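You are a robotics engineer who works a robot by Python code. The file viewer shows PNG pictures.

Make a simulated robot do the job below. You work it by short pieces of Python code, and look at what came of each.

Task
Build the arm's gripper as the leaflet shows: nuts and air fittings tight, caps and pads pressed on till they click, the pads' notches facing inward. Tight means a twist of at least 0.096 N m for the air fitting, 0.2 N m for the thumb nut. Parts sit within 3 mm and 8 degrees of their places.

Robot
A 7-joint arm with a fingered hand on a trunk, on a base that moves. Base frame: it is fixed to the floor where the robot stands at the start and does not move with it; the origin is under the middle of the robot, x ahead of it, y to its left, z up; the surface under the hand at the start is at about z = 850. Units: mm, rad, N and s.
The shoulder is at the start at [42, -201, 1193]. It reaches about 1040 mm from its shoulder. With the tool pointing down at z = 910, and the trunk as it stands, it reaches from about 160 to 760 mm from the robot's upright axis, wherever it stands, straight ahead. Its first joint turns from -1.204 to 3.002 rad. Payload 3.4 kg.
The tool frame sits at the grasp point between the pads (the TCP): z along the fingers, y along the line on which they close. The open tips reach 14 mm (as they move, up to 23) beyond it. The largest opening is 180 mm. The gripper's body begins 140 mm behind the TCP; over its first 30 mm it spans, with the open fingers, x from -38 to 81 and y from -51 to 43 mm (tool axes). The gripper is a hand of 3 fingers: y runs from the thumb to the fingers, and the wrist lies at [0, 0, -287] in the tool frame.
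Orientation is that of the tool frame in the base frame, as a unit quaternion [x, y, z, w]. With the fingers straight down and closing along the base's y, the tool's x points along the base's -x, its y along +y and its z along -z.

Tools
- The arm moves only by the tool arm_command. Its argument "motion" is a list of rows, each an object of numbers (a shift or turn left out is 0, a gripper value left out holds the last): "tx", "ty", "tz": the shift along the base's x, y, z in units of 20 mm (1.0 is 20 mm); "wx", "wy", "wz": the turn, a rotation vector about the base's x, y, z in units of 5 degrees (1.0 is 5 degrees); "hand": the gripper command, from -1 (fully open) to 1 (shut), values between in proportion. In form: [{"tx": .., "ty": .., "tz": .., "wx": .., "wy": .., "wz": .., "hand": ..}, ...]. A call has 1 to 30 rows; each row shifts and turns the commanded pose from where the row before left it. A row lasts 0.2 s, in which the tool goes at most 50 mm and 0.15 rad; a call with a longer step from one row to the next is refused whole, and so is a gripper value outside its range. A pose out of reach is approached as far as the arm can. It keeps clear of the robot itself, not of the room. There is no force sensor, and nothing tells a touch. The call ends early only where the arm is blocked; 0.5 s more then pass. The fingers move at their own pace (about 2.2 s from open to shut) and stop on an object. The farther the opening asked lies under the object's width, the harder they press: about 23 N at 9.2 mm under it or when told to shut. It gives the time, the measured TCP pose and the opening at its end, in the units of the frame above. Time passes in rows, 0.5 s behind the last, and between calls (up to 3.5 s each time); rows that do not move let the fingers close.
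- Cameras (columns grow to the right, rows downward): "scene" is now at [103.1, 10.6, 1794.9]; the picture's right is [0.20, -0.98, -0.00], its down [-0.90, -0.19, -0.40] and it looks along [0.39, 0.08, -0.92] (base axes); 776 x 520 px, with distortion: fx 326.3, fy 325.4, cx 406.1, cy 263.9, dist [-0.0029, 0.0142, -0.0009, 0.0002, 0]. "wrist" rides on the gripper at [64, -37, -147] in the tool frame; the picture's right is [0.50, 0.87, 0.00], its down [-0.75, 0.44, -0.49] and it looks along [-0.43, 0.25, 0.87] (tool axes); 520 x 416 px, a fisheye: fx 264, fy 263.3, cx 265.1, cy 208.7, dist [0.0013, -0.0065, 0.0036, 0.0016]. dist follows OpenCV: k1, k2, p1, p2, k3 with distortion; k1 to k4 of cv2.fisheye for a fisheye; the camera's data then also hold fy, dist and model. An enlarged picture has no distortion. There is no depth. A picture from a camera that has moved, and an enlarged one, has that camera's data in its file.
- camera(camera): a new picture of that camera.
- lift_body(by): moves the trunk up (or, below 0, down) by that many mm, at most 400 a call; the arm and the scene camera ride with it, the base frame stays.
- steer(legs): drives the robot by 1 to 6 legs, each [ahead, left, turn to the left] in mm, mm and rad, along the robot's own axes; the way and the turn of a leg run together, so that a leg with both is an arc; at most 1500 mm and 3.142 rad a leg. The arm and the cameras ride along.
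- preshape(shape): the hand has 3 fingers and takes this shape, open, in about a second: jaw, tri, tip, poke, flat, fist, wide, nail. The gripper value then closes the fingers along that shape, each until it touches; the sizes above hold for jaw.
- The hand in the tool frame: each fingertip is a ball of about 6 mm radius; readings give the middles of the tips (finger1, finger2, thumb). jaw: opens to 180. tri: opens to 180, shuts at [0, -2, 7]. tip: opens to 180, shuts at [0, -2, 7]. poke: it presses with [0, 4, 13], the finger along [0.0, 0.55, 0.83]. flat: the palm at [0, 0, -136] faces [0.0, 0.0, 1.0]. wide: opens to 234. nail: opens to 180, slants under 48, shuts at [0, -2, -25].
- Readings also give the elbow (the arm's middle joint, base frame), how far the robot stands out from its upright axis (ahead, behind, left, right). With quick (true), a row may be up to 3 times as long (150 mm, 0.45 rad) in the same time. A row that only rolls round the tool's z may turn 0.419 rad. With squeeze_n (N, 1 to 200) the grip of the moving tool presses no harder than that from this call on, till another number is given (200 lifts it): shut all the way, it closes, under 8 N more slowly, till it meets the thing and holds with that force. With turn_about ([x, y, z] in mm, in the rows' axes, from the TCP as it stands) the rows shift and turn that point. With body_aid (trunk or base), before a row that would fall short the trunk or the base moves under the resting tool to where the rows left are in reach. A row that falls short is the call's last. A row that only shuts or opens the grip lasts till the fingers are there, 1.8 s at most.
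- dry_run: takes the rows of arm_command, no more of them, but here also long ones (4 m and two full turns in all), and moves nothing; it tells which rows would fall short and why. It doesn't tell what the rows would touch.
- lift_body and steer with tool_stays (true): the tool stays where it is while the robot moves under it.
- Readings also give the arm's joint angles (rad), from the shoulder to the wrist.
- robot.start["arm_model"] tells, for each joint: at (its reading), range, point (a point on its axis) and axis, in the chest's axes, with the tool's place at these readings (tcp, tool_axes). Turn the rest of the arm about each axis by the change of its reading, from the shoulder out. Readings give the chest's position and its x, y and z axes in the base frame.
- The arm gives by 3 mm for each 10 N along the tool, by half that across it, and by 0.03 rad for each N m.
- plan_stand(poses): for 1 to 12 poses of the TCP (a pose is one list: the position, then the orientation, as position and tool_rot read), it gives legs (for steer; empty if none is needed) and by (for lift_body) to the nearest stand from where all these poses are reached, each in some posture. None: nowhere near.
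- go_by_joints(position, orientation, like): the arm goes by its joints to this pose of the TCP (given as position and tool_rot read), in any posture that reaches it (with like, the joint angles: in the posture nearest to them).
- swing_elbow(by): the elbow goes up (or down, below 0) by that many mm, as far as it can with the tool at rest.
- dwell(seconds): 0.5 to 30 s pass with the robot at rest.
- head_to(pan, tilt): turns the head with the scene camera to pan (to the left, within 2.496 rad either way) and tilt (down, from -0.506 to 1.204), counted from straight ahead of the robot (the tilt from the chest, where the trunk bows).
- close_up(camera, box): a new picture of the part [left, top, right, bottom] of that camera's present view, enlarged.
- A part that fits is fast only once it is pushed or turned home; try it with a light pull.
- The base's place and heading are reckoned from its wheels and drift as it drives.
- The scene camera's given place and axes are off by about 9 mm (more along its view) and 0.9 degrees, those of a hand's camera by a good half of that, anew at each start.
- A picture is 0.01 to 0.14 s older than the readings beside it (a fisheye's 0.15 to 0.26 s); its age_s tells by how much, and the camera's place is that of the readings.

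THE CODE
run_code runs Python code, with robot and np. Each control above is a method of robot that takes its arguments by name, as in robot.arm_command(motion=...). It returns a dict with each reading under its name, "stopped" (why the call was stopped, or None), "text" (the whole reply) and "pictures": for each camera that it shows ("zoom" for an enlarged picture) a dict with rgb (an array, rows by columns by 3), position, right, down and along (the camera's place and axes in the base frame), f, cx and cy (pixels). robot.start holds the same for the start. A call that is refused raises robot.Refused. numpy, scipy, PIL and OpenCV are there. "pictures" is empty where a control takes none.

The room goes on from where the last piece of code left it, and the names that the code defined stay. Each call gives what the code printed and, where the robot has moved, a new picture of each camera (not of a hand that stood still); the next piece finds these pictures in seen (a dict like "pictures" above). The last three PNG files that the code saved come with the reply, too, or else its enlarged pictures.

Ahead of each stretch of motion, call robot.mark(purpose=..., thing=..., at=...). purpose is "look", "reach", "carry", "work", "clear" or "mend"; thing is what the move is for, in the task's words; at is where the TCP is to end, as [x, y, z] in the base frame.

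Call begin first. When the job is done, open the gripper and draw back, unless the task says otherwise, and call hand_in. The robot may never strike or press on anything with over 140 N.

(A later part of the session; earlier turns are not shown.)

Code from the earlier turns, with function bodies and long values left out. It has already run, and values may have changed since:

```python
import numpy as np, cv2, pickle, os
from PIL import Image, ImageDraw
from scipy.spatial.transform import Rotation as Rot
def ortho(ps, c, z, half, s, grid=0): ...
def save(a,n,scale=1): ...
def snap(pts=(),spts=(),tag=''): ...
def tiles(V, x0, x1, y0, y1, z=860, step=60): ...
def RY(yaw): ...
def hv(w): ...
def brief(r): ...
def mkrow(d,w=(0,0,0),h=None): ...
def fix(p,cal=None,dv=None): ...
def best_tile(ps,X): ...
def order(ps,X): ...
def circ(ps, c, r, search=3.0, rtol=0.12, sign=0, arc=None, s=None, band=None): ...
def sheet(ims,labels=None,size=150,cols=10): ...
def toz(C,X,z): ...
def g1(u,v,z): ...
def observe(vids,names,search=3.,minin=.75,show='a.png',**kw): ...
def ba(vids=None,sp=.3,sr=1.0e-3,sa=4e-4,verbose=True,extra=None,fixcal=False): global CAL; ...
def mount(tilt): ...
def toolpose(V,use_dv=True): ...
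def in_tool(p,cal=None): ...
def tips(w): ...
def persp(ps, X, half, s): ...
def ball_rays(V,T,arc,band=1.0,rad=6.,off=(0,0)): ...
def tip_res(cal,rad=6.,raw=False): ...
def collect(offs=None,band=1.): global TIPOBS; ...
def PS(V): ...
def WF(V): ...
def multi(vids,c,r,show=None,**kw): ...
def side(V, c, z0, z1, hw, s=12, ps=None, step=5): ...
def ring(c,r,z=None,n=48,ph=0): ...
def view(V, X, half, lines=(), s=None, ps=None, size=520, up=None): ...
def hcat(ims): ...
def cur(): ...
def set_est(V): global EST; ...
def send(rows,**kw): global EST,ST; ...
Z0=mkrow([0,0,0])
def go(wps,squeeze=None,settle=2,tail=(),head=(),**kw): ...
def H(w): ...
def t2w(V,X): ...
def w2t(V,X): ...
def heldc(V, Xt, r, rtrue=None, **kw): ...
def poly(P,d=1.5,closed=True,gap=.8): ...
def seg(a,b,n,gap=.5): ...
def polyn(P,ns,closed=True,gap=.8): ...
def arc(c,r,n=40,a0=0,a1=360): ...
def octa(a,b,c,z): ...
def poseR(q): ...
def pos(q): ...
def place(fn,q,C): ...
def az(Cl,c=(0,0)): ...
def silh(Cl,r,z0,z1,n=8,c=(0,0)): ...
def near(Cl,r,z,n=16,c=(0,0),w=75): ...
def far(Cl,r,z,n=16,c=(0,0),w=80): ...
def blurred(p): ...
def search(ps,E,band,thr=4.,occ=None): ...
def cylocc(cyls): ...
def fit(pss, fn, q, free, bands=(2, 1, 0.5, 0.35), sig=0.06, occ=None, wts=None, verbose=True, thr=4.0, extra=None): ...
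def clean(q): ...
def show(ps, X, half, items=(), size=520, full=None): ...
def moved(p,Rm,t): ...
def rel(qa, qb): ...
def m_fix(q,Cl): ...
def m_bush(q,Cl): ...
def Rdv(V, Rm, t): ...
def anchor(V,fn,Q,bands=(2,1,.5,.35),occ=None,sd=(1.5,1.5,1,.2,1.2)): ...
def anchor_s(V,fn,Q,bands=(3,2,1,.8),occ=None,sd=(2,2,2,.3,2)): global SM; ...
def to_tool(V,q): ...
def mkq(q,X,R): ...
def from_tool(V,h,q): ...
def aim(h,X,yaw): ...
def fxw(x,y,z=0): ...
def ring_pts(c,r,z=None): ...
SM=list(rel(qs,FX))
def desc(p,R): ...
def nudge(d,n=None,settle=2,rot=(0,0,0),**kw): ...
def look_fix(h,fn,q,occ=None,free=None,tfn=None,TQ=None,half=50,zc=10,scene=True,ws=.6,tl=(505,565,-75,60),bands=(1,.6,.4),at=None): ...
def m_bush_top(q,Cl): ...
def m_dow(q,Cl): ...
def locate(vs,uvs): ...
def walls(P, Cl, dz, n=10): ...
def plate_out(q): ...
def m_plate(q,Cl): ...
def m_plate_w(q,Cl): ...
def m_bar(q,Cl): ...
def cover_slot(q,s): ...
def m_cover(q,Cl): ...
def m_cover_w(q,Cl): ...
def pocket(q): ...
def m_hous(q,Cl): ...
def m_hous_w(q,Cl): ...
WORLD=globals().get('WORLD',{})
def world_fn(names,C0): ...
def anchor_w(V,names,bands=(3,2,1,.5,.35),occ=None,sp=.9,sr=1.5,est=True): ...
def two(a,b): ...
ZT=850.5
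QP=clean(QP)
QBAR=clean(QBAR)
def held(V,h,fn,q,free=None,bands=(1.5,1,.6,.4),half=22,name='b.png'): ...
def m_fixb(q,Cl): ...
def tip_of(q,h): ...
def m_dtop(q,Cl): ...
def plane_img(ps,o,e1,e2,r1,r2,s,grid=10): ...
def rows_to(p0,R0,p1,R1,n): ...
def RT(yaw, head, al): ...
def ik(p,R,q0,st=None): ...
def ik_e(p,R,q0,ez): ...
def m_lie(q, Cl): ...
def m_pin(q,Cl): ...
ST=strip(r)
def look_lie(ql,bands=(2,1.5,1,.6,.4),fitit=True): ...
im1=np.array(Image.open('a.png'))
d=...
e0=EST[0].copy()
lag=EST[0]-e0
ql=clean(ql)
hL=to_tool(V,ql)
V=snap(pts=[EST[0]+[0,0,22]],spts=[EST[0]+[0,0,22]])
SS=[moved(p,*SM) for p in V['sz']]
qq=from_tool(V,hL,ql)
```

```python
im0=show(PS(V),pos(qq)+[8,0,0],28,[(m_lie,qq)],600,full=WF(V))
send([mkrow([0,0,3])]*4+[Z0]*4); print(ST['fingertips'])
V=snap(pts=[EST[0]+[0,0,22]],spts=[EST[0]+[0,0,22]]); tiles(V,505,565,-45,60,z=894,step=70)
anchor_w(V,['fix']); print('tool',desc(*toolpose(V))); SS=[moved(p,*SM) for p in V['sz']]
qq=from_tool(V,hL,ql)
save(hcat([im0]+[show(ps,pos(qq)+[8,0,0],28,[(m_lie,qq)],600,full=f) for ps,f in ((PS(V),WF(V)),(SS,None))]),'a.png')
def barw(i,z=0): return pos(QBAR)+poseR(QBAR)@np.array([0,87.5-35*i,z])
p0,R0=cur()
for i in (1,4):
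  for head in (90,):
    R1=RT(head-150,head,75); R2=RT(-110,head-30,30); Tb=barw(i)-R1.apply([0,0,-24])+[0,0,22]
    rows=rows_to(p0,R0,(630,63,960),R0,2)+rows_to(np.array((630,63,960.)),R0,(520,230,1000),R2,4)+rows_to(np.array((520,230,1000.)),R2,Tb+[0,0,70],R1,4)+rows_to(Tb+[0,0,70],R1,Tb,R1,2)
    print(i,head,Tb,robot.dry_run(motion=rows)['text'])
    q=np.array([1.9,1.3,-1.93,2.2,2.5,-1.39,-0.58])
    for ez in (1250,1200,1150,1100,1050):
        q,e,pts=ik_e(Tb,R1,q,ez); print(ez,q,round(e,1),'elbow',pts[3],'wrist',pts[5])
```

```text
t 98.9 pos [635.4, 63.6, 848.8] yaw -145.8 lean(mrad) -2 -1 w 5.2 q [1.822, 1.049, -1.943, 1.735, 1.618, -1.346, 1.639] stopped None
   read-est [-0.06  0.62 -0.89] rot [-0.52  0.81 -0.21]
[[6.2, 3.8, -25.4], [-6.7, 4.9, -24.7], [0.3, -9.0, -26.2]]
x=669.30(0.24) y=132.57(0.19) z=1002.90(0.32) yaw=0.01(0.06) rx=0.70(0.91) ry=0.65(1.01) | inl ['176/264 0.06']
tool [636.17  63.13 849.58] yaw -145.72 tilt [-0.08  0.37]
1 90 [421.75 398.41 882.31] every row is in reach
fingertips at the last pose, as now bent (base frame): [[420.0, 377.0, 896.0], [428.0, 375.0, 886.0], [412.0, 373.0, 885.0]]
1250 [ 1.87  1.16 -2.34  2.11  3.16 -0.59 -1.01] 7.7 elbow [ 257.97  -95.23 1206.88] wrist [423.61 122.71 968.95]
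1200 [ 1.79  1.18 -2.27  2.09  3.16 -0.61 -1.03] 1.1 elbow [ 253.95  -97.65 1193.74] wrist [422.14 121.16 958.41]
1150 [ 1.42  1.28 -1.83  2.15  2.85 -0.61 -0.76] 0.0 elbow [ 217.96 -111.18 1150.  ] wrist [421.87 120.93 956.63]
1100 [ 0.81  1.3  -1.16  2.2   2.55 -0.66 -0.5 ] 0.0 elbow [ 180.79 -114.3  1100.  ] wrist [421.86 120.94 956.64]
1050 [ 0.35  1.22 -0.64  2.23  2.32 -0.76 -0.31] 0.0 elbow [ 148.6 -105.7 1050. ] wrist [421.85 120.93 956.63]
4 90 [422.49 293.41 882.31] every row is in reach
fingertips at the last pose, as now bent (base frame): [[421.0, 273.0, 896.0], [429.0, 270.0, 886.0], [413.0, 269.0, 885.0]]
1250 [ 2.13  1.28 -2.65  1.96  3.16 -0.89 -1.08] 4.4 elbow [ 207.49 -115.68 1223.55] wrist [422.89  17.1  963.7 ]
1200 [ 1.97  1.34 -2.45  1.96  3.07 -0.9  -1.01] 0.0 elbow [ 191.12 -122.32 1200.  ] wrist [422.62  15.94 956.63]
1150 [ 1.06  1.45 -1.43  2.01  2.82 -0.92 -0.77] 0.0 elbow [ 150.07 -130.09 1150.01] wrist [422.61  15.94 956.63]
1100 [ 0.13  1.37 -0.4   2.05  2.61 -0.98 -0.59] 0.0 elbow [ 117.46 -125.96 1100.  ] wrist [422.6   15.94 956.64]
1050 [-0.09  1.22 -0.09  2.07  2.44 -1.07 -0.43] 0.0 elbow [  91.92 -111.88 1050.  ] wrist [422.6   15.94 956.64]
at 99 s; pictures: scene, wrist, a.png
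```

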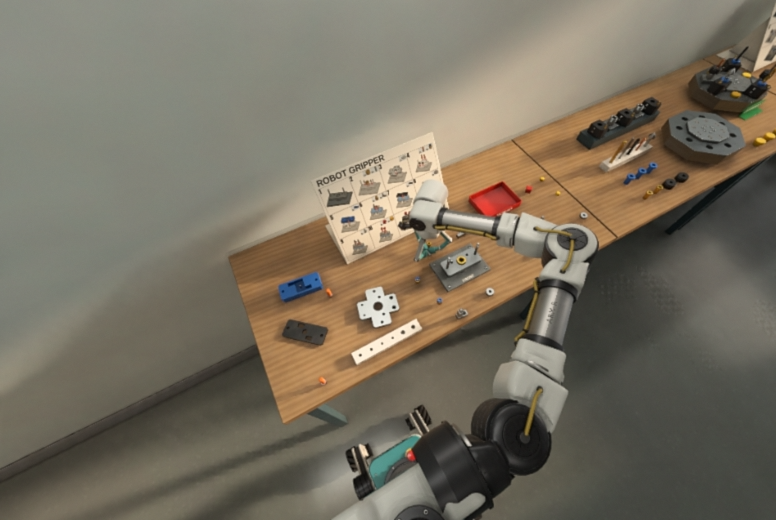

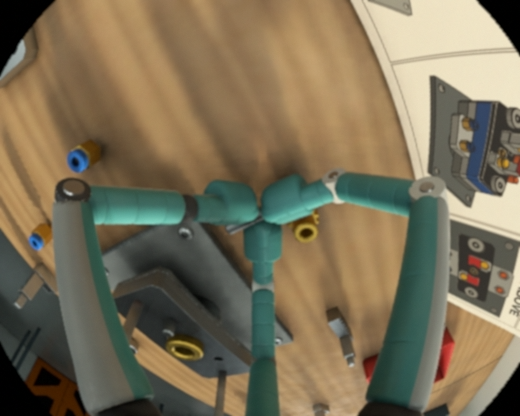

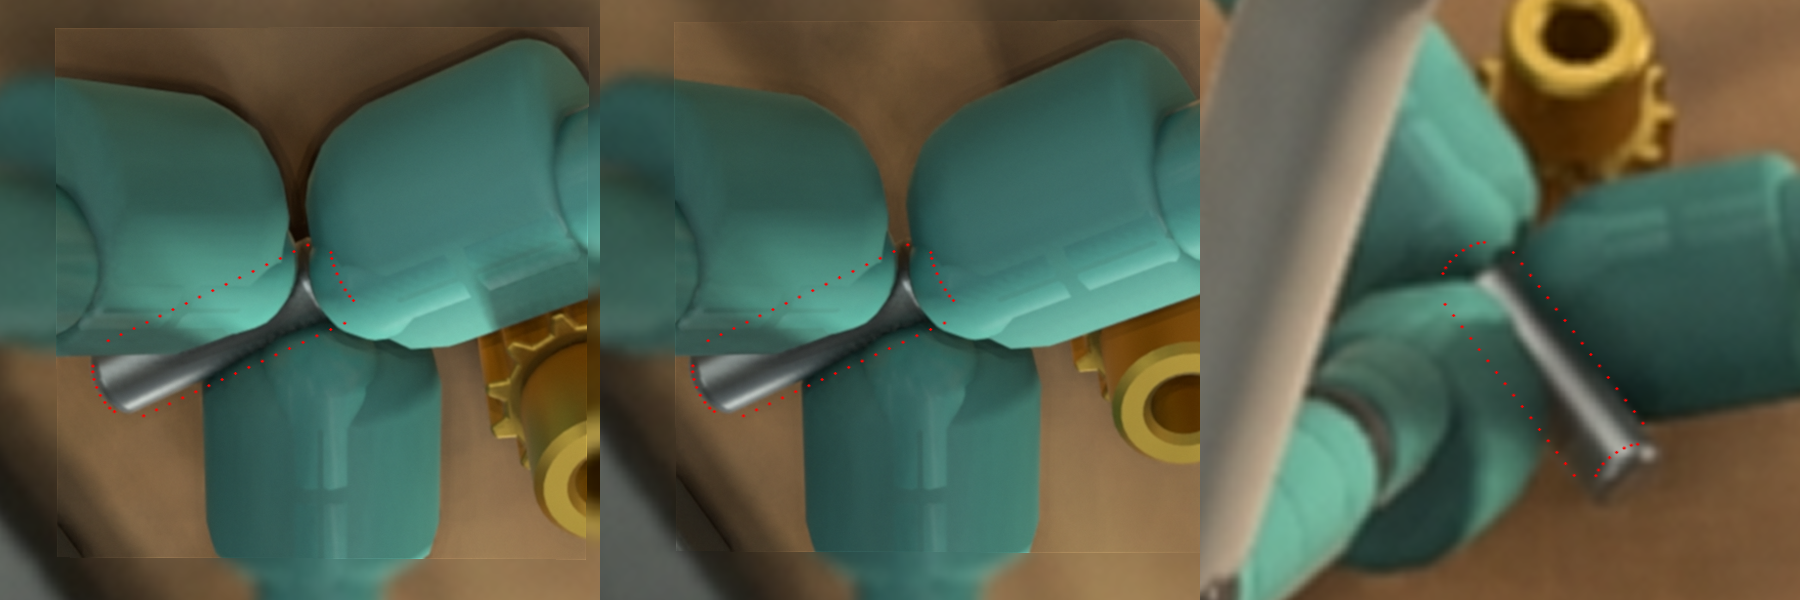

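```python
# dowel in the tool frame, from both cameras
def m_lie2(q,Cl):
    d=np.array([0,Cl[1],Cl[2]]); D=np.linalg.norm(d); d/=D; e=np.array([0,d[2],-d[1]]); out=[]
    for s in (1,-1):
        o=4*(d*4/D+s*e*np.sqrt(1-16/D**2)); out.append(seg(o+[-11.5,0,0],o+[2,0,0],16,0))
    a=np.radians(np.linspace(-70,70,12)); sg=1 if Cl[0]<-13 else -1
    P_=np.array([-13,0,0])+2.8*(-sg*np.cos(a)[:,None]*d+np.sin(a)[:,None]*e); out.append(np.c_[P_,sg*np.sin(a)[:,None]*d+np.cos(a)[:,None]*e])
    return np.vstack(out)
q2=fit([PS(V),SS],m_lie2,{**qq,'z':qq['z']-1},dict(x=1,y=1,z=1.5,yaw=3,ry=60),bands=(1,.6,.4),wts=[1,.6]); hL=to_tool(V,q2); print(hL)
save(hcat([show(ps,pos(qq)+[4,0,0],22,[(m_lie2,q2)],700,full=f) for ps,f in ((PS(V),WF(V)),(SS,None))]),'a.png')
FE=hL[0]-13*hL[1][:,0]; print('free end',FE)
def skel(p,R,r=8.5):
    out=[]
    for a in (30,150,270):
        u=np.array([np.cos(np.radians(a)),np.sin(np.radians(a)),0]); pts=[u*r+[0,0,-25.5],u*(r+36.5)+[0,0,-37],u*(r*.6+67)+[0,0,-79],u*32+[0,0,-140]]
        out+=[p+R.apply(np.linspace(pts[i],pts[i+1],12)) for i in range(3)]
    return np.vstack(out)
from matplotlib.path import Path
def prism_dist(X,P2,z1):
    P2=np.array(P2)[:,:2]; d=np.full(len(X),1e9)
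    for a,b in zip(P2,np.roll(P2,-1,0)):
        t=np.clip((X[:,:2]-a)@(b-a)/((b-a)@(b-a)),0,1); d=np.minimum(d,np.linalg.norm(X[:,:2]-a-t[:,None]*(b-a),axis=1))
    d[Path(P2).contains_points(X[:,:2])]=0; return np.hypot(d,np.maximum(X[:,2]-z1,0))
plateP=pos(QP)+np.array(plate_out(QP))@poseR(QP).T; barP=pos(QBAR)+np.array([(17.5,110,0),(-17.5,110,0),(-17.5,-110,0),(17.5,-110,0)])@poseR(QBAR).T
for head in (70,75,80,85):
    for al in (70,74,78):
        R1=RT(head-150,head,al); p1=barw(0,-3)-R1.apply(FE); S=skel(p1,R1); ax=R1.apply(hL[1][:,0])
        q,e,pts=ik_e(p1,R1,np.array([1.4,1.28,-1.83,2.15,2.6,-0.61,-0.76]),1120)
        print(head,al,'lean %.1f'%np.degrees(np.arccos(ax[2])),'clear plate %.1f bar %.1f bench %.1f'%(prism_dist(S,plateP,864.5).min()-7,prism_dist(S,barP,866.5).min()-6,S[:,2].min()-7-ZT),q,round(e,1))
```

```text
x=626.39(0.14) y=63.14(0.30) z=872.52(0.46) yaw=2.34(1.80) ry=2.36(49.02) | inl ['16/44 0.04', '2/44 0.01']
(array([ -8.08,  -5.52, -22.94]), array([[ 0.85,  0.53,  0.  ],
       [ 0.53, -0.85,  0.  ],
       [ 0.  , -0.  , -1.  ]]))
free end [-19.11 -12.39 -22.96]
Traceback (most recent call last):
  File "code62", line 19, in <module>
    from matplotlib.path import Path
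ModuleNotFoundError: No module named 'matplotlib'
at 99 s; pictures: a.png
```

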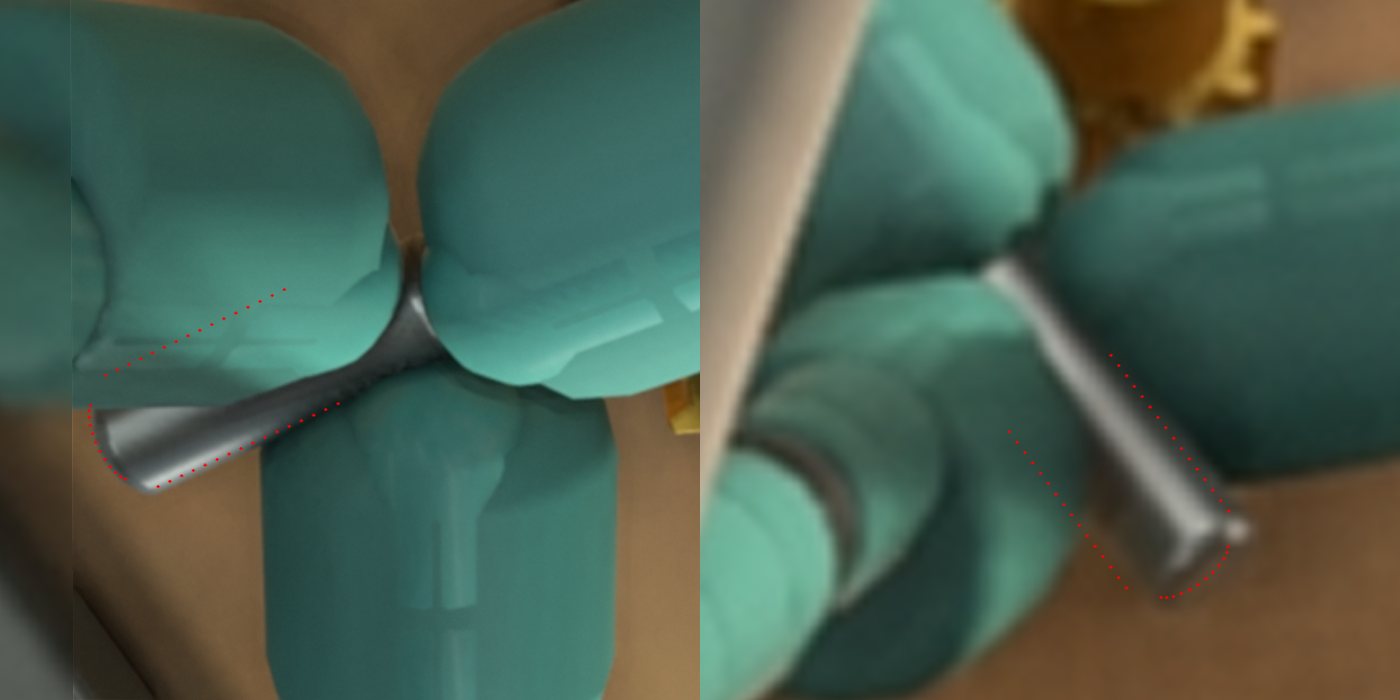

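```python
def prism_dist(X,P2,z1):
    P2=np.array(P2)[:,:2].astype(np.float32); d=np.array([max(0,-cv2.pointPolygonTest(P2,(float(x),float(y)),True)) for x,y in X[:,:2]])
    return np.hypot(d,np.maximum(X[:,2]-z1,0))
plateP=pos(QP)+np.array(plate_out(QP))@poseR(QP).T; barP=pos(QBAR)+np.array([(17.5,110,0),(-17.5,110,0),(-17.5,-110,0),(17.5,-110,0)])@poseR(QBAR).T
for head in (70,75,80,85):
    for al in (70,74,78):
        R1=RT(head-150,head,al); p1=barw(0,-3)-R1.apply(FE); S=skel(p1,R1); ax=R1.apply(hL[1][:,0])
        q,e,pts=ik_e(p1,R1,np.array([1.4,1.28,-1.83,2.15,2.6,-0.61,-0.76]),1120)
        print(head,al,'lean %.1f'%np.degrees(np.arccos(ax[2])),'clear plate %.1f bar %.1f bench %.1f'%(prism_dist(S,plateP,864.5).min()-7,prism_dist(S,barP,866.5).min()-6,S[:,2].min()-7-ZT),q,round(e,1))
```

```text
70 70 lean 20.2 clear plate 8.8 bar 3.4 bench 11.1 [ 1.44  1.26 -1.93  2.37  3.16 -0.01 -1.01] 6.6
70 74 lean 16.2 clear plate 7.9 bar 2.9 bench 8.7 [ 1.21  1.3  -1.72  2.43  2.64 -0.01 -0.55] 2.3
70 78 lean 12.3 clear plate 7.8 bar 2.1 bench 4.7 [ 1.06  1.3  -1.57  2.31  3.16 -0.15 -1.09] 1.0
75 70 lean 20.2 clear plate 4.1 bar 3.8 bench 11.1 [ 1.14  1.31 -1.86  2.47  0.9  -0.01  0.99] 0.8
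75 74 lean 16.2 clear plate 2.6 bar 3.6 bench 8.7 [ 1.1   1.31 -1.61  2.44  2.26 -0.11 -0.2 ] 0.0
75 78 lean 12.3 clear plate 2.5 bar 3.1 bench 4.7 [ 1.14  1.28 -1.63  2.28  3.03 -0.24 -0.95] 0.0
80 70 lean 20.2 clear plate 3.0 bar 3.9 bench 11.1 [ 1.12  1.29 -1.6   2.44  1.99 -0.22  0.07] 0.0
80 74 lean 16.2 clear plate 1.1 bar 3.6 bench 8.7 [ 1.13  1.28 -1.58  2.35  2.49 -0.26 -0.41] 0.0
80 78 lean 12.3 clear plate 0.5 bar 3.4 bench 4.7 [ 1.17  1.27 -1.63  2.25  2.91 -0.34 -0.83] 0.0
85 70 lean 20.2 clear plate 4.1 bar 3.8 bench 11.1 [ 1.15  1.26 -1.56  2.36  2.25 -0.35 -0.16] 0.0
85 74 lean 16.2 clear plate 1.7 bar 3.6 bench 8.7 [ 1.17  1.26 -1.58  2.29  2.57 -0.38 -0.48] 0.0
85 78 lean 12.3 clear plate -0.7 bar 3.3 bench 4.7 [ 1.2   1.24 -1.64  2.2   2.86 -0.44 -0.78] 0.0
at 99 s; pictures: none, as the robot has not moved
```

```python
lib14=r'''
from scipy.ndimage import uniform_filter1d
def plan6(wps,v=35,w=.13,acc=10,vend=3,smooth=30):
    p0,R0=cur(); P_=[p0]; Qs=[R0.as_quat()]; Ra=R0; pa=p0
    for p,R in wps:
        p=np.array(p,float); rv=(R*Ra.inv()).as_rotvec(); n=max(2,int(max(np.linalg.norm(p-pa),np.linalg.norm(rv)*v/w)))
        for t in np.linspace(0,1,n+1)[1:]:
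            P_.append(pa+(p-pa)*t); q=(Rot.from_rotvec(rv*t)*Ra).as_quat(); Qs.append(q if q@Qs[-1]>0 else -q)
        pa,Ra=p,R
    X=np.c_[np.array(P_),np.array(Qs)]; X=np.vstack([X[:1]]*smooth+[X]+[X[-1:]]*smooth); X=uniform_filter1d(X,smooth,axis=0,mode='nearest')
    Rs=Rot.from_quat(X[:,3:]); da=(Rs[1:]*Rs[:-1].inv()).magnitude(); m=np.r_[0,np.cumsum(np.maximum(np.linalg.norm(np.diff(X[:,:3],axis=0),axis=1),da*v/w)+1e-9)]; n=1
    while True:
        k=np.arange(n); sp=np.minimum(np.minimum(acc/2+acc*k,vend+acc*(n-1-k)),v)
        if sp.sum()>=m[-1]: break
        n+=1
    mm=np.r_[0,np.cumsum(sp)]/sp.sum()*m[-1]; Y=np.stack([np.interp(mm,m,X[:,j]) for j in range(7)],1); Rs=Rot.from_quat(Y[:,3:])
    return [mkrow(Y[i+1,:3]-Y[i,:3],(Rs[i+1]*Rs[i].inv()).as_rotvec()) for i in range(n)]
'''
open('lib14.py','w').write(lib14); exec(lib14)
R1=RT(-65,85,73); p1=barw(0,14)-R1.apply(FE); p0,R0=cur()
rows=plan6([(p0+[0,0,100],R0),((530,230,985),RT(-105,55,32)),(p1+[0,0,65],R1),(p1,R1)],v=32)+[Z0]*2
print(len(rows)); dr=robot.dry_run(motion=rows[:30])['text']; print(dr)
if 'every row is in reach' in dr and len(rows)<=30:
    robot.mark(purpose="mend",thing="dowel pin",at=list(p1)); send(rows); print(ST['fingertips'],ST['elbow'])
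```

```text
25
would fall short: row 15 (row 15: joint 4 at its end (1 is at the shoulder); short by 12.0 mm and 0.035 rad; another posture of the arm reaches the last pose; with body_aid the robot looks for a place from which the rows are in reach)
fingertips at the last pose, as now bent (base frame): [[422.0, 418.0, 910.0], [429.0, 414.0, 900.0], [414.0, 414.0, 900.0]]
at 99 s; pictures: scene, wrist
```

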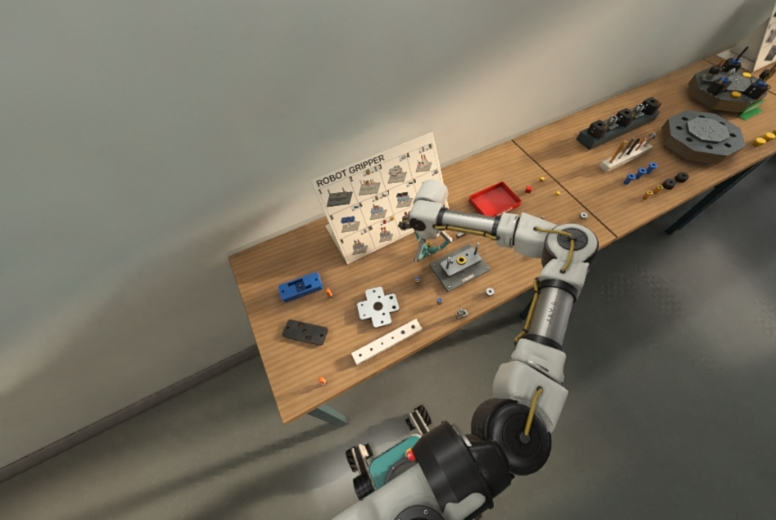

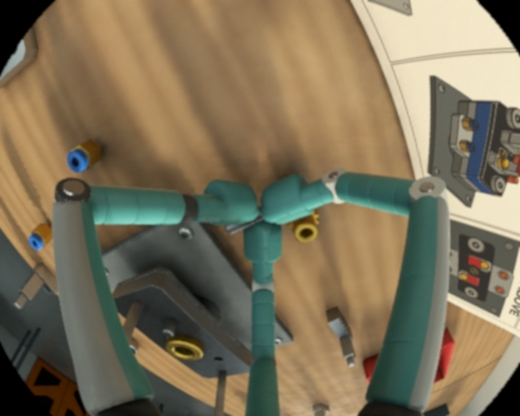

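```python
rows=plan6([(p0+[0,0,95],R0),((580,260,975),RT(-100,85,35)),(p1+[50,0,55],R1),(p1+[0,0,25],R1),(p1,R1)],v=32)+[Z0]*2
print(len(rows)); dr=robot.dry_run(motion=rows[:30])['text']; print(dr)
if 'every row is in reach' in dr and len(rows)<=30:
    robot.mark(purpose="mend",thing="dowel pin",at=list(p1)); send(rows); print(ST['fingertips'],ST['elbow'])
```

```text
26
every row is in reach
fingertips at the last pose, as now bent (base frame): [[422.0, 418.0, 910.0], [429.0, 414.0, 900.0], [414.0, 414.0, 899.0]]
t 104.2 pos [422.8, 439.3, 896.4] yaw -65.3 lean(mrad) 83 954 w 0.0 q [1.206, 1.278, -1.59, 2.346, 2.473, -0.363, -0.346] stopped None
   read-est [-2.36  0.67  0.84] rot [ 4.02  5.07 -0.91]
[[4.9, 2.3, -24.4], [-5.0, 1.7, -23.6], [-0.3, -5.9, -24.8]] [213.5, -105.0, 1135.1]
at 104 s; pictures: scene, wrist
```

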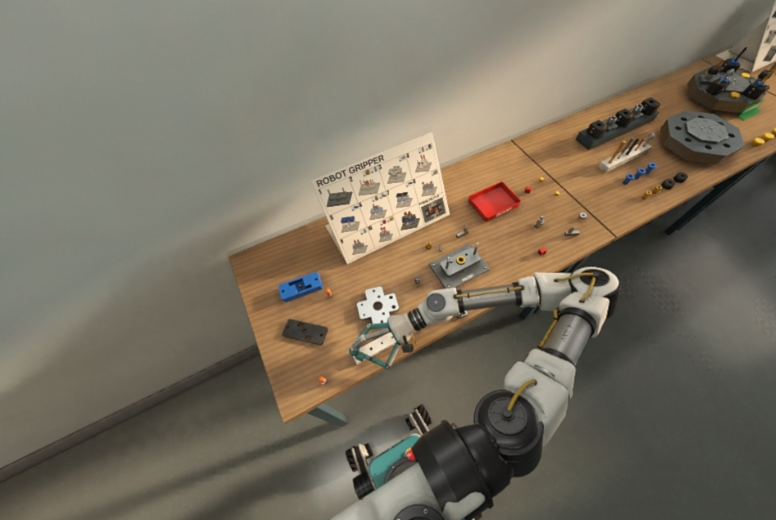

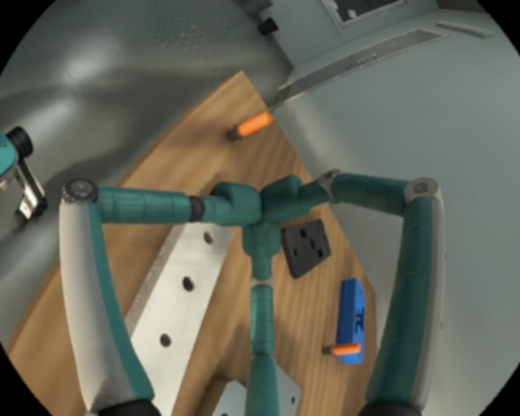

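```python
V=snap(spts=[(620,10,855),(560,-10,890),(620,200,850),(500,150,850),(650,-150,850)])
SS=[moved(p,*SM) for p in V['sz']]
save(ortho([moved(V['s'],*SM)]+SS,(570,60),855,(170,260),3,50),'a.png')
save(V['sz'][0]['rgb'],'b.png',1.6)
```

```text
at 104 s; pictures: a.png, b.png
```

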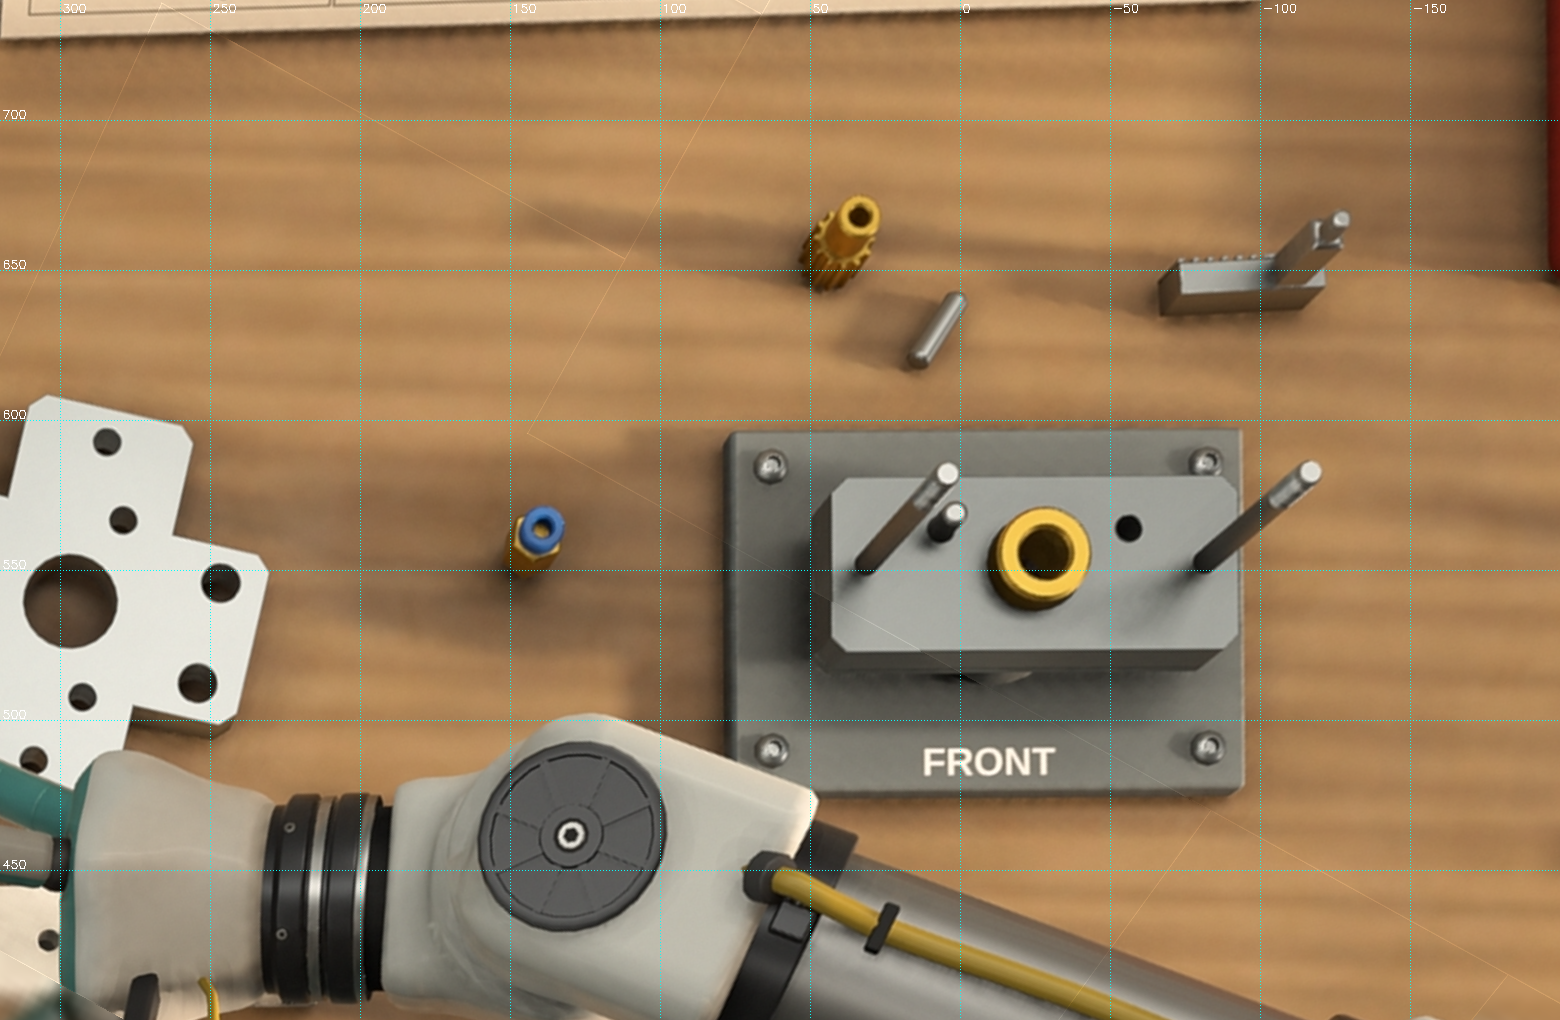

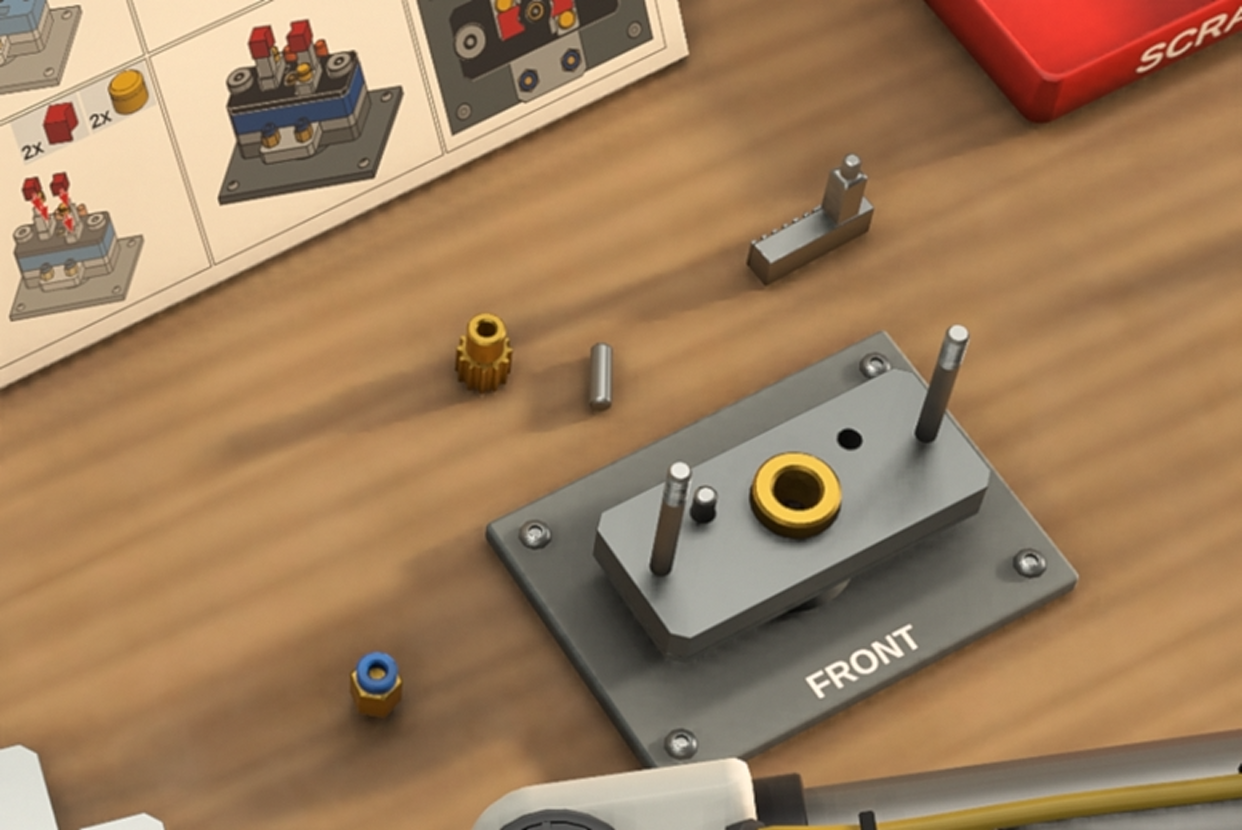

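```python
robot.mark(purpose="mend",thing="dowel pin",at=[630,8,832])
p0,R0=cur()
rows=plan6([(p0+[20,0,45],R0),((580,250,975),RT(-70,85,35)),((632,40,965),RY(-33)),((631,9,940),RY(-33)),((631,9,862),RY(-33))],v=36)+[Z0]*2
rows[3]['hand']=hv(28)
print(len(rows)); dr=robot.dry_run(motion=rows[:30])['text']; print(dr)
if 'every row is in reach' in dr and len(rows)<=30:
    send(rows); print(ST['fingertips'],ST['elbow'])
    def look_lie(ql,bands=(2,1.5,1,.6,.4),fitit=True,z=855.2,names=('fix',),dz=24,tl=(505,565,-75,60)):
        c=EST[0]+[0,0,dz]
        V=snap(pts=[c,pos(ql)],spts=[c]); tiles(V,*tl,z=WORLD[names[0]][1]['z'],step=70)
        anchor_w(V,list(names)); print('tool',desc(*toolpose(V)),ST['fingertips']); SS=V['SS']=[moved(p,*SM) for p in V['sz']]
        if fitit: ql=fit([PS(V)],m_lie,{**clean(ql),'z':z},dict(x=3,y=3,z=.2,yaw=8),bands=bands)
        save(hcat([show(ps,pos(ql),32,[(m_lie,ql)],750,full=f) for ps,f in ((PS(V),WF(V)),(SS,None))]),'a.png'); return V,ql
    V,ql=look_lie(dict(x=630,y=8,z=855.2,yaw=-33),bands=(3,2,1.5,1,.6,.4))
```

```text
24
every row is in reach
fingertips at the last pose, as now bent (base frame): [[627.0, 14.0, 888.0], [635.0, 9.0, 887.0], [626.0, 5.0, 888.0]]
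t 109.1 pos [629.8, 8.7, 861.4] yaw -33.2 lean(mrad) -3 5 w 28.3 q [1.714, 1.131, -1.77, 1.676, 1.585, -1.433, -0.449] stopped None
   read-est [-1.2 -0.3 -0.6] rot [ 4.97  2.7  -4.27]
[[17.9, 10.1, -24.7], [-18.5, 9.4, -25.1], [0.2, -20.4, -25.1]] [277.0, -82.4, 1199.1]
x=553.64(0.16) y=16.27(0.18) z=1012.23(0.10) yaw=0.09(0.04) rx=0.49(1.26) ry=-0.20(1.36) | inl ['169/264 0.07']
tool [630.34   8.29 861.54] yaw -33.25 tilt [5.07 1.2 ] [[17.9, 10.1, -24.7], [-18.5, 9.4, -25.1], [0.2, -20.4, -25.1]]
x=628.66(0.13) y=8.60(0.06) z=855.18(0.20) yaw=-32.69(0.33) | inl ['40/48 0.06']
at 109 s; pictures: scene, wrist, a.png
```

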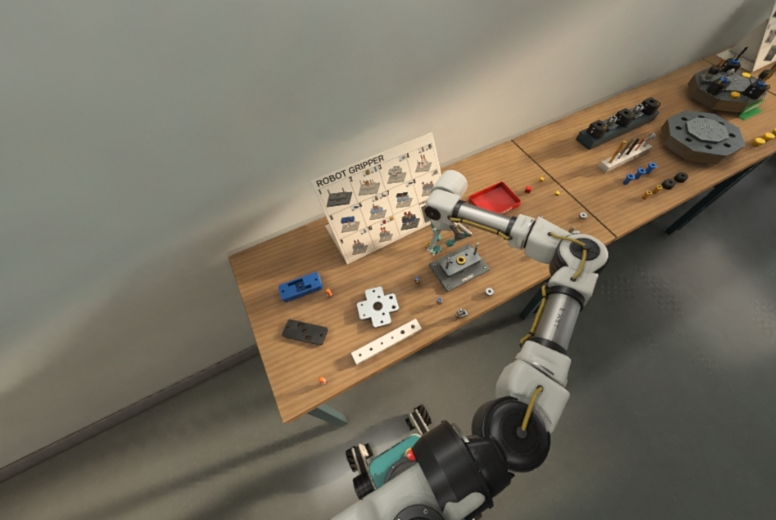

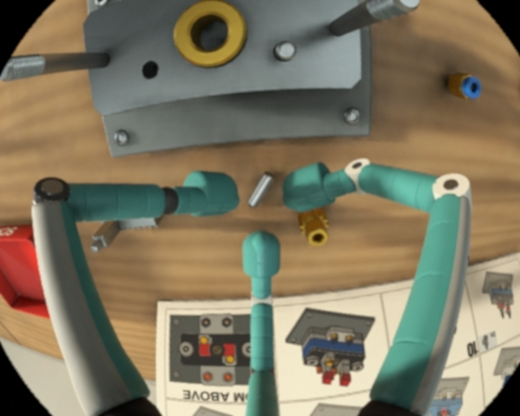

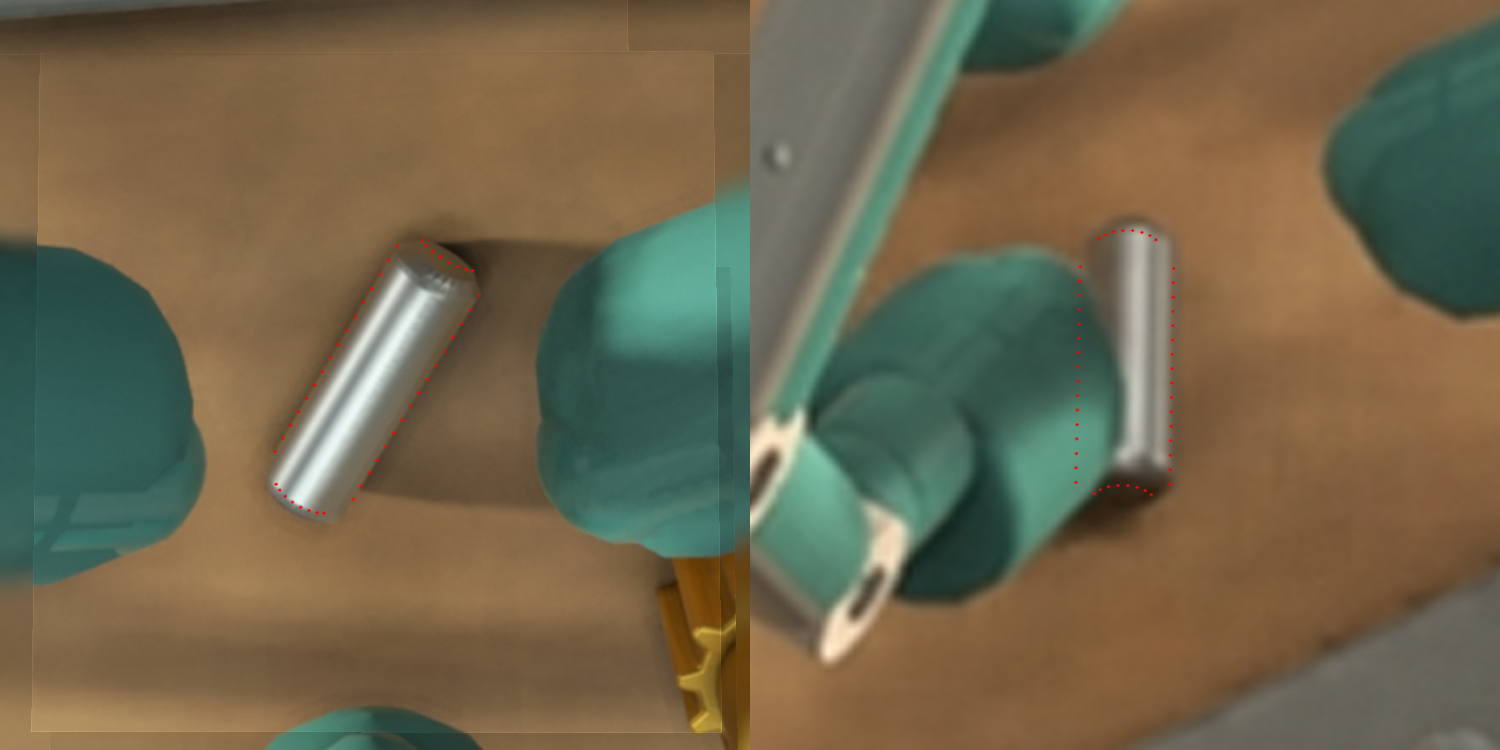

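```python
def m_lie(q,Cl):
    d=np.array([0,Cl[1],Cl[2]]); D=np.linalg.norm(d); d/=D; e=np.array([0,d[2],-d[1]]); out=[]
    for s in (1,-1):
        o=4*(d*4/D+s*e*np.sqrt(1-16/D**2)); out.append(seg(o+[-11,0,0],o+[11,0,0],16,0))
    for s in (1,-1):
        k=(Cl[0]*s-13)/D; r_,x_=(4,11.8) if abs(k)*1.2>1.2*1.0 else (2.8,13); sg=-1 if k>0 else 1; a=np.radians(np.linspace(-55,55,10))
        P_=np.array([s*x_,0,0])+r_*(sg*np.cos(a)[:,None]*d+np.sin(a)[:,None]*e); out.append(np.c_[P_,-sg*np.sin(a)[:,None]*d+np.cos(a)[:,None]*e])
    return np.vstack(out)
ql=fit([PS(V)],m_lie,clean(ql),dict(x=3,y=3,z=.2,yaw=8),bands=(1,.6,.4))
tg=pos(ql)+3.3*poseR(ql)[:,1]; tg[2]=832.6
r=go([tg+[0,0,15],tg],yaw=ql['yaw'],v=8,acc=5,vend=2)
V,ql=look_lie(ql,bands=(1.5,1,.6,.4)); print(to_tool(V,ql)[0])
```

```text
x=628.67(0.13) y=8.59(0.06) z=855.17(0.20) yaw=-32.71(0.33) | inl ['44/52 0.07']
t 110.8 pos [630.7, 14.7, 831.9] yaw -32.6 lean(mrad) 4 1 w 28.3 q [1.665, 1.122, -1.778, 1.674, 1.552, -1.379, -0.443] stopped None
   read-est [ 0.25  3.33 -0.7 ] rot [ 0.79 -4.4   1.34]
x=553.94(0.13) y=15.93(0.15) z=984.26(0.10) yaw=0.09(0.05) rx=-0.42(1.25) ry=0.51(1.40) | inl ['177/264 0.08']
tool [631.21  11.79 833.39] yaw -32.76 tilt [ 0.48 -5.48] [[17.9, 10.1, -24.7], [-18.5, 9.4, -25.1], [0.2, -20.4, -25.1]]
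x=628.79(0.14) y=8.47(0.06) z=855.18(0.19) yaw=-32.76(0.35) | inl ['46/52 0.06']
[  0.15  -4.03 -21.8 ]
at 111 s; pictures: scene, wrist, a.png
```

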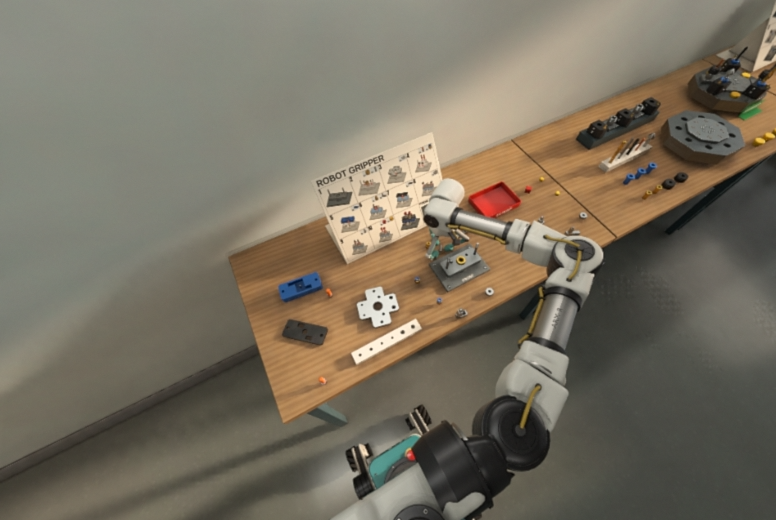

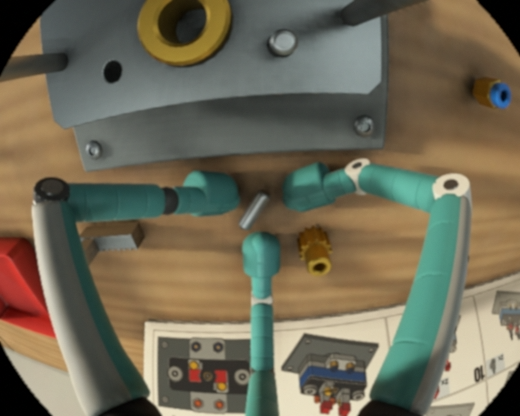

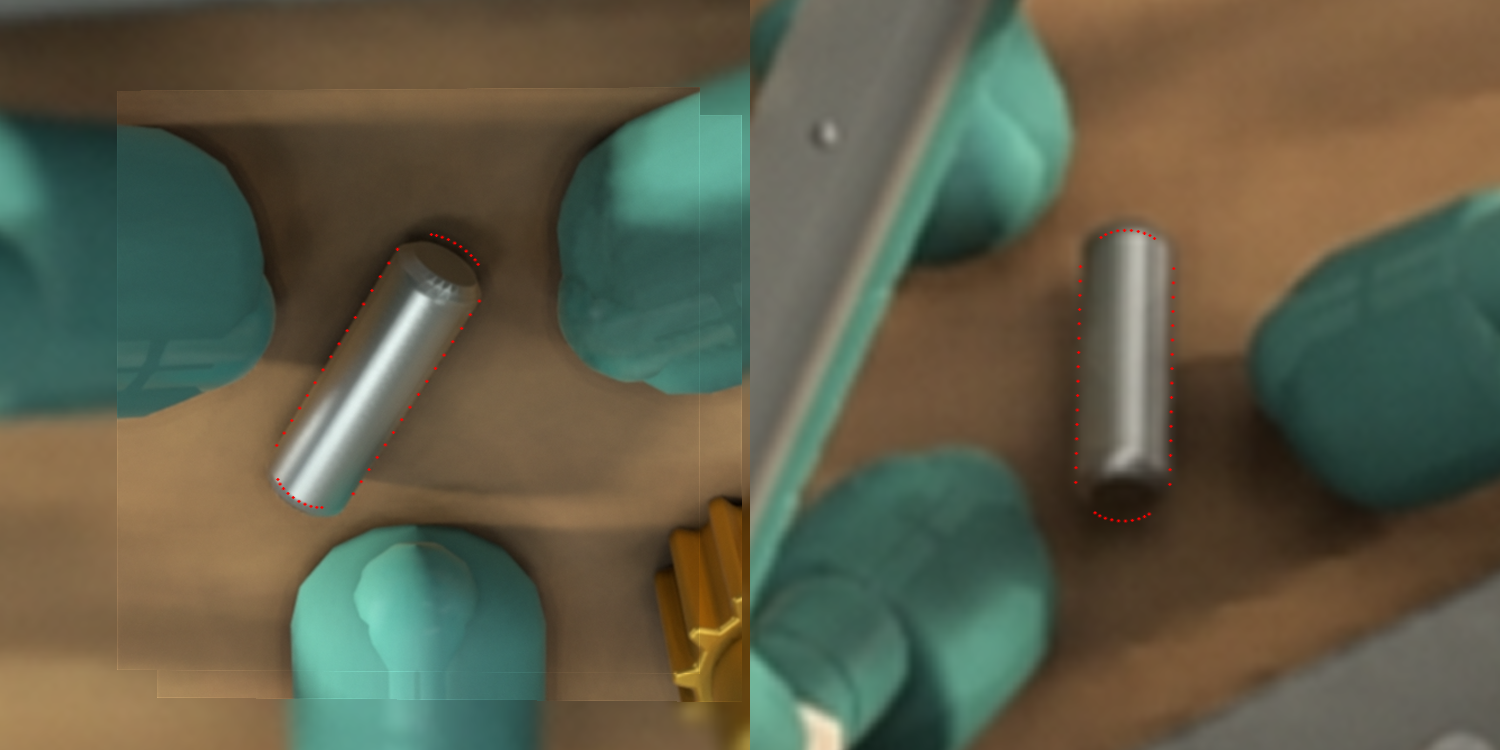

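```python
Rl=poseR(ql); c=pos(ql)+.9*Rl[:,0]; ql={**clean(ql),'x':c[0],'y':c[1]}
tg=c+3.3*Rl[:,1]; tg[2]=831.2; d=tg-EST[0]
send([mkrow([d[0],d[1],0],[-.0005,.005,0]),mkrow([0,0,d[2]]),Z0,H(6),Z0,Z0,Z0],squeeze_n=4); print(ST['fingertips'])
V,ql=look_lie(ql,fitit=False); hL=to_tool(V,ql); im1=np.array(Image.open('a.png'))
send([mkrow([0,0,4])]*2+[Z0]*10); print(ST['fingertips'])
V,_=look_lie({**ql,'z':ql['z']+7},fitit=False); save(im1,'b.png')
```

```text
t 112.9 pos [629.4, 12.5, 831.2] yaw -32.8 lean(mrad) 1 -4 w 10.5 q [1.663, 1.119, -1.78, 1.672, 1.548, -1.384, -0.442] stopped None
   read-est [-1.93  1.74  0.  ] rot [-4.38 -0.31 -0.18]
[[7.7, 4.6, -26.4], [-8.4, 4.9, -25.0], [0.1, -12.9, -25.4]]
x=554.78(0.13) y=19.58(0.15) z=983.87(0.09) yaw=0.06(0.04) rx=0.02(1.25) ry=0.34(1.40) | inl ['156/264 0.06']
tool [630.81  10.97 831.72] yaw -32.79 tilt [-4.67 -1.55] [[7.7, 4.6, -26.4], [-8.4, 4.9, -25.0], [0.1, -12.9, -25.4]]
t 115.5 pos [629.7, 13.8, 839.0] yaw -32.8 lean(mrad) 1 -4 w 9.5 q [1.672, 1.122, -1.773, 1.677, 1.553, -1.398, -0.442] stopped None
   read-est [-1.11  2.83 -0.72] rot [0.27 0.76 0.32]
[[7.0, 5.3, -25.7], [-7.0, 5.1, -26.5], [0.2, -11.1, -26.9]]
x=552.43(0.14) y=20.94(0.16) z=990.76(0.10) yaw=0.09(0.04) rx=0.20(1.27) ry=0.55(1.41) | inl ['162/264 0.06']
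tool [630.62  11.39 838.86] yaw -32.77 tilt [-4.98 -1.97] [[7.0, 5.3, -25.7], [-7.0, 5.1, -26.5], [0.2, -11.1, -26.9]]
at 116 s; pictures: scene, wrist, a.png, b.png
```

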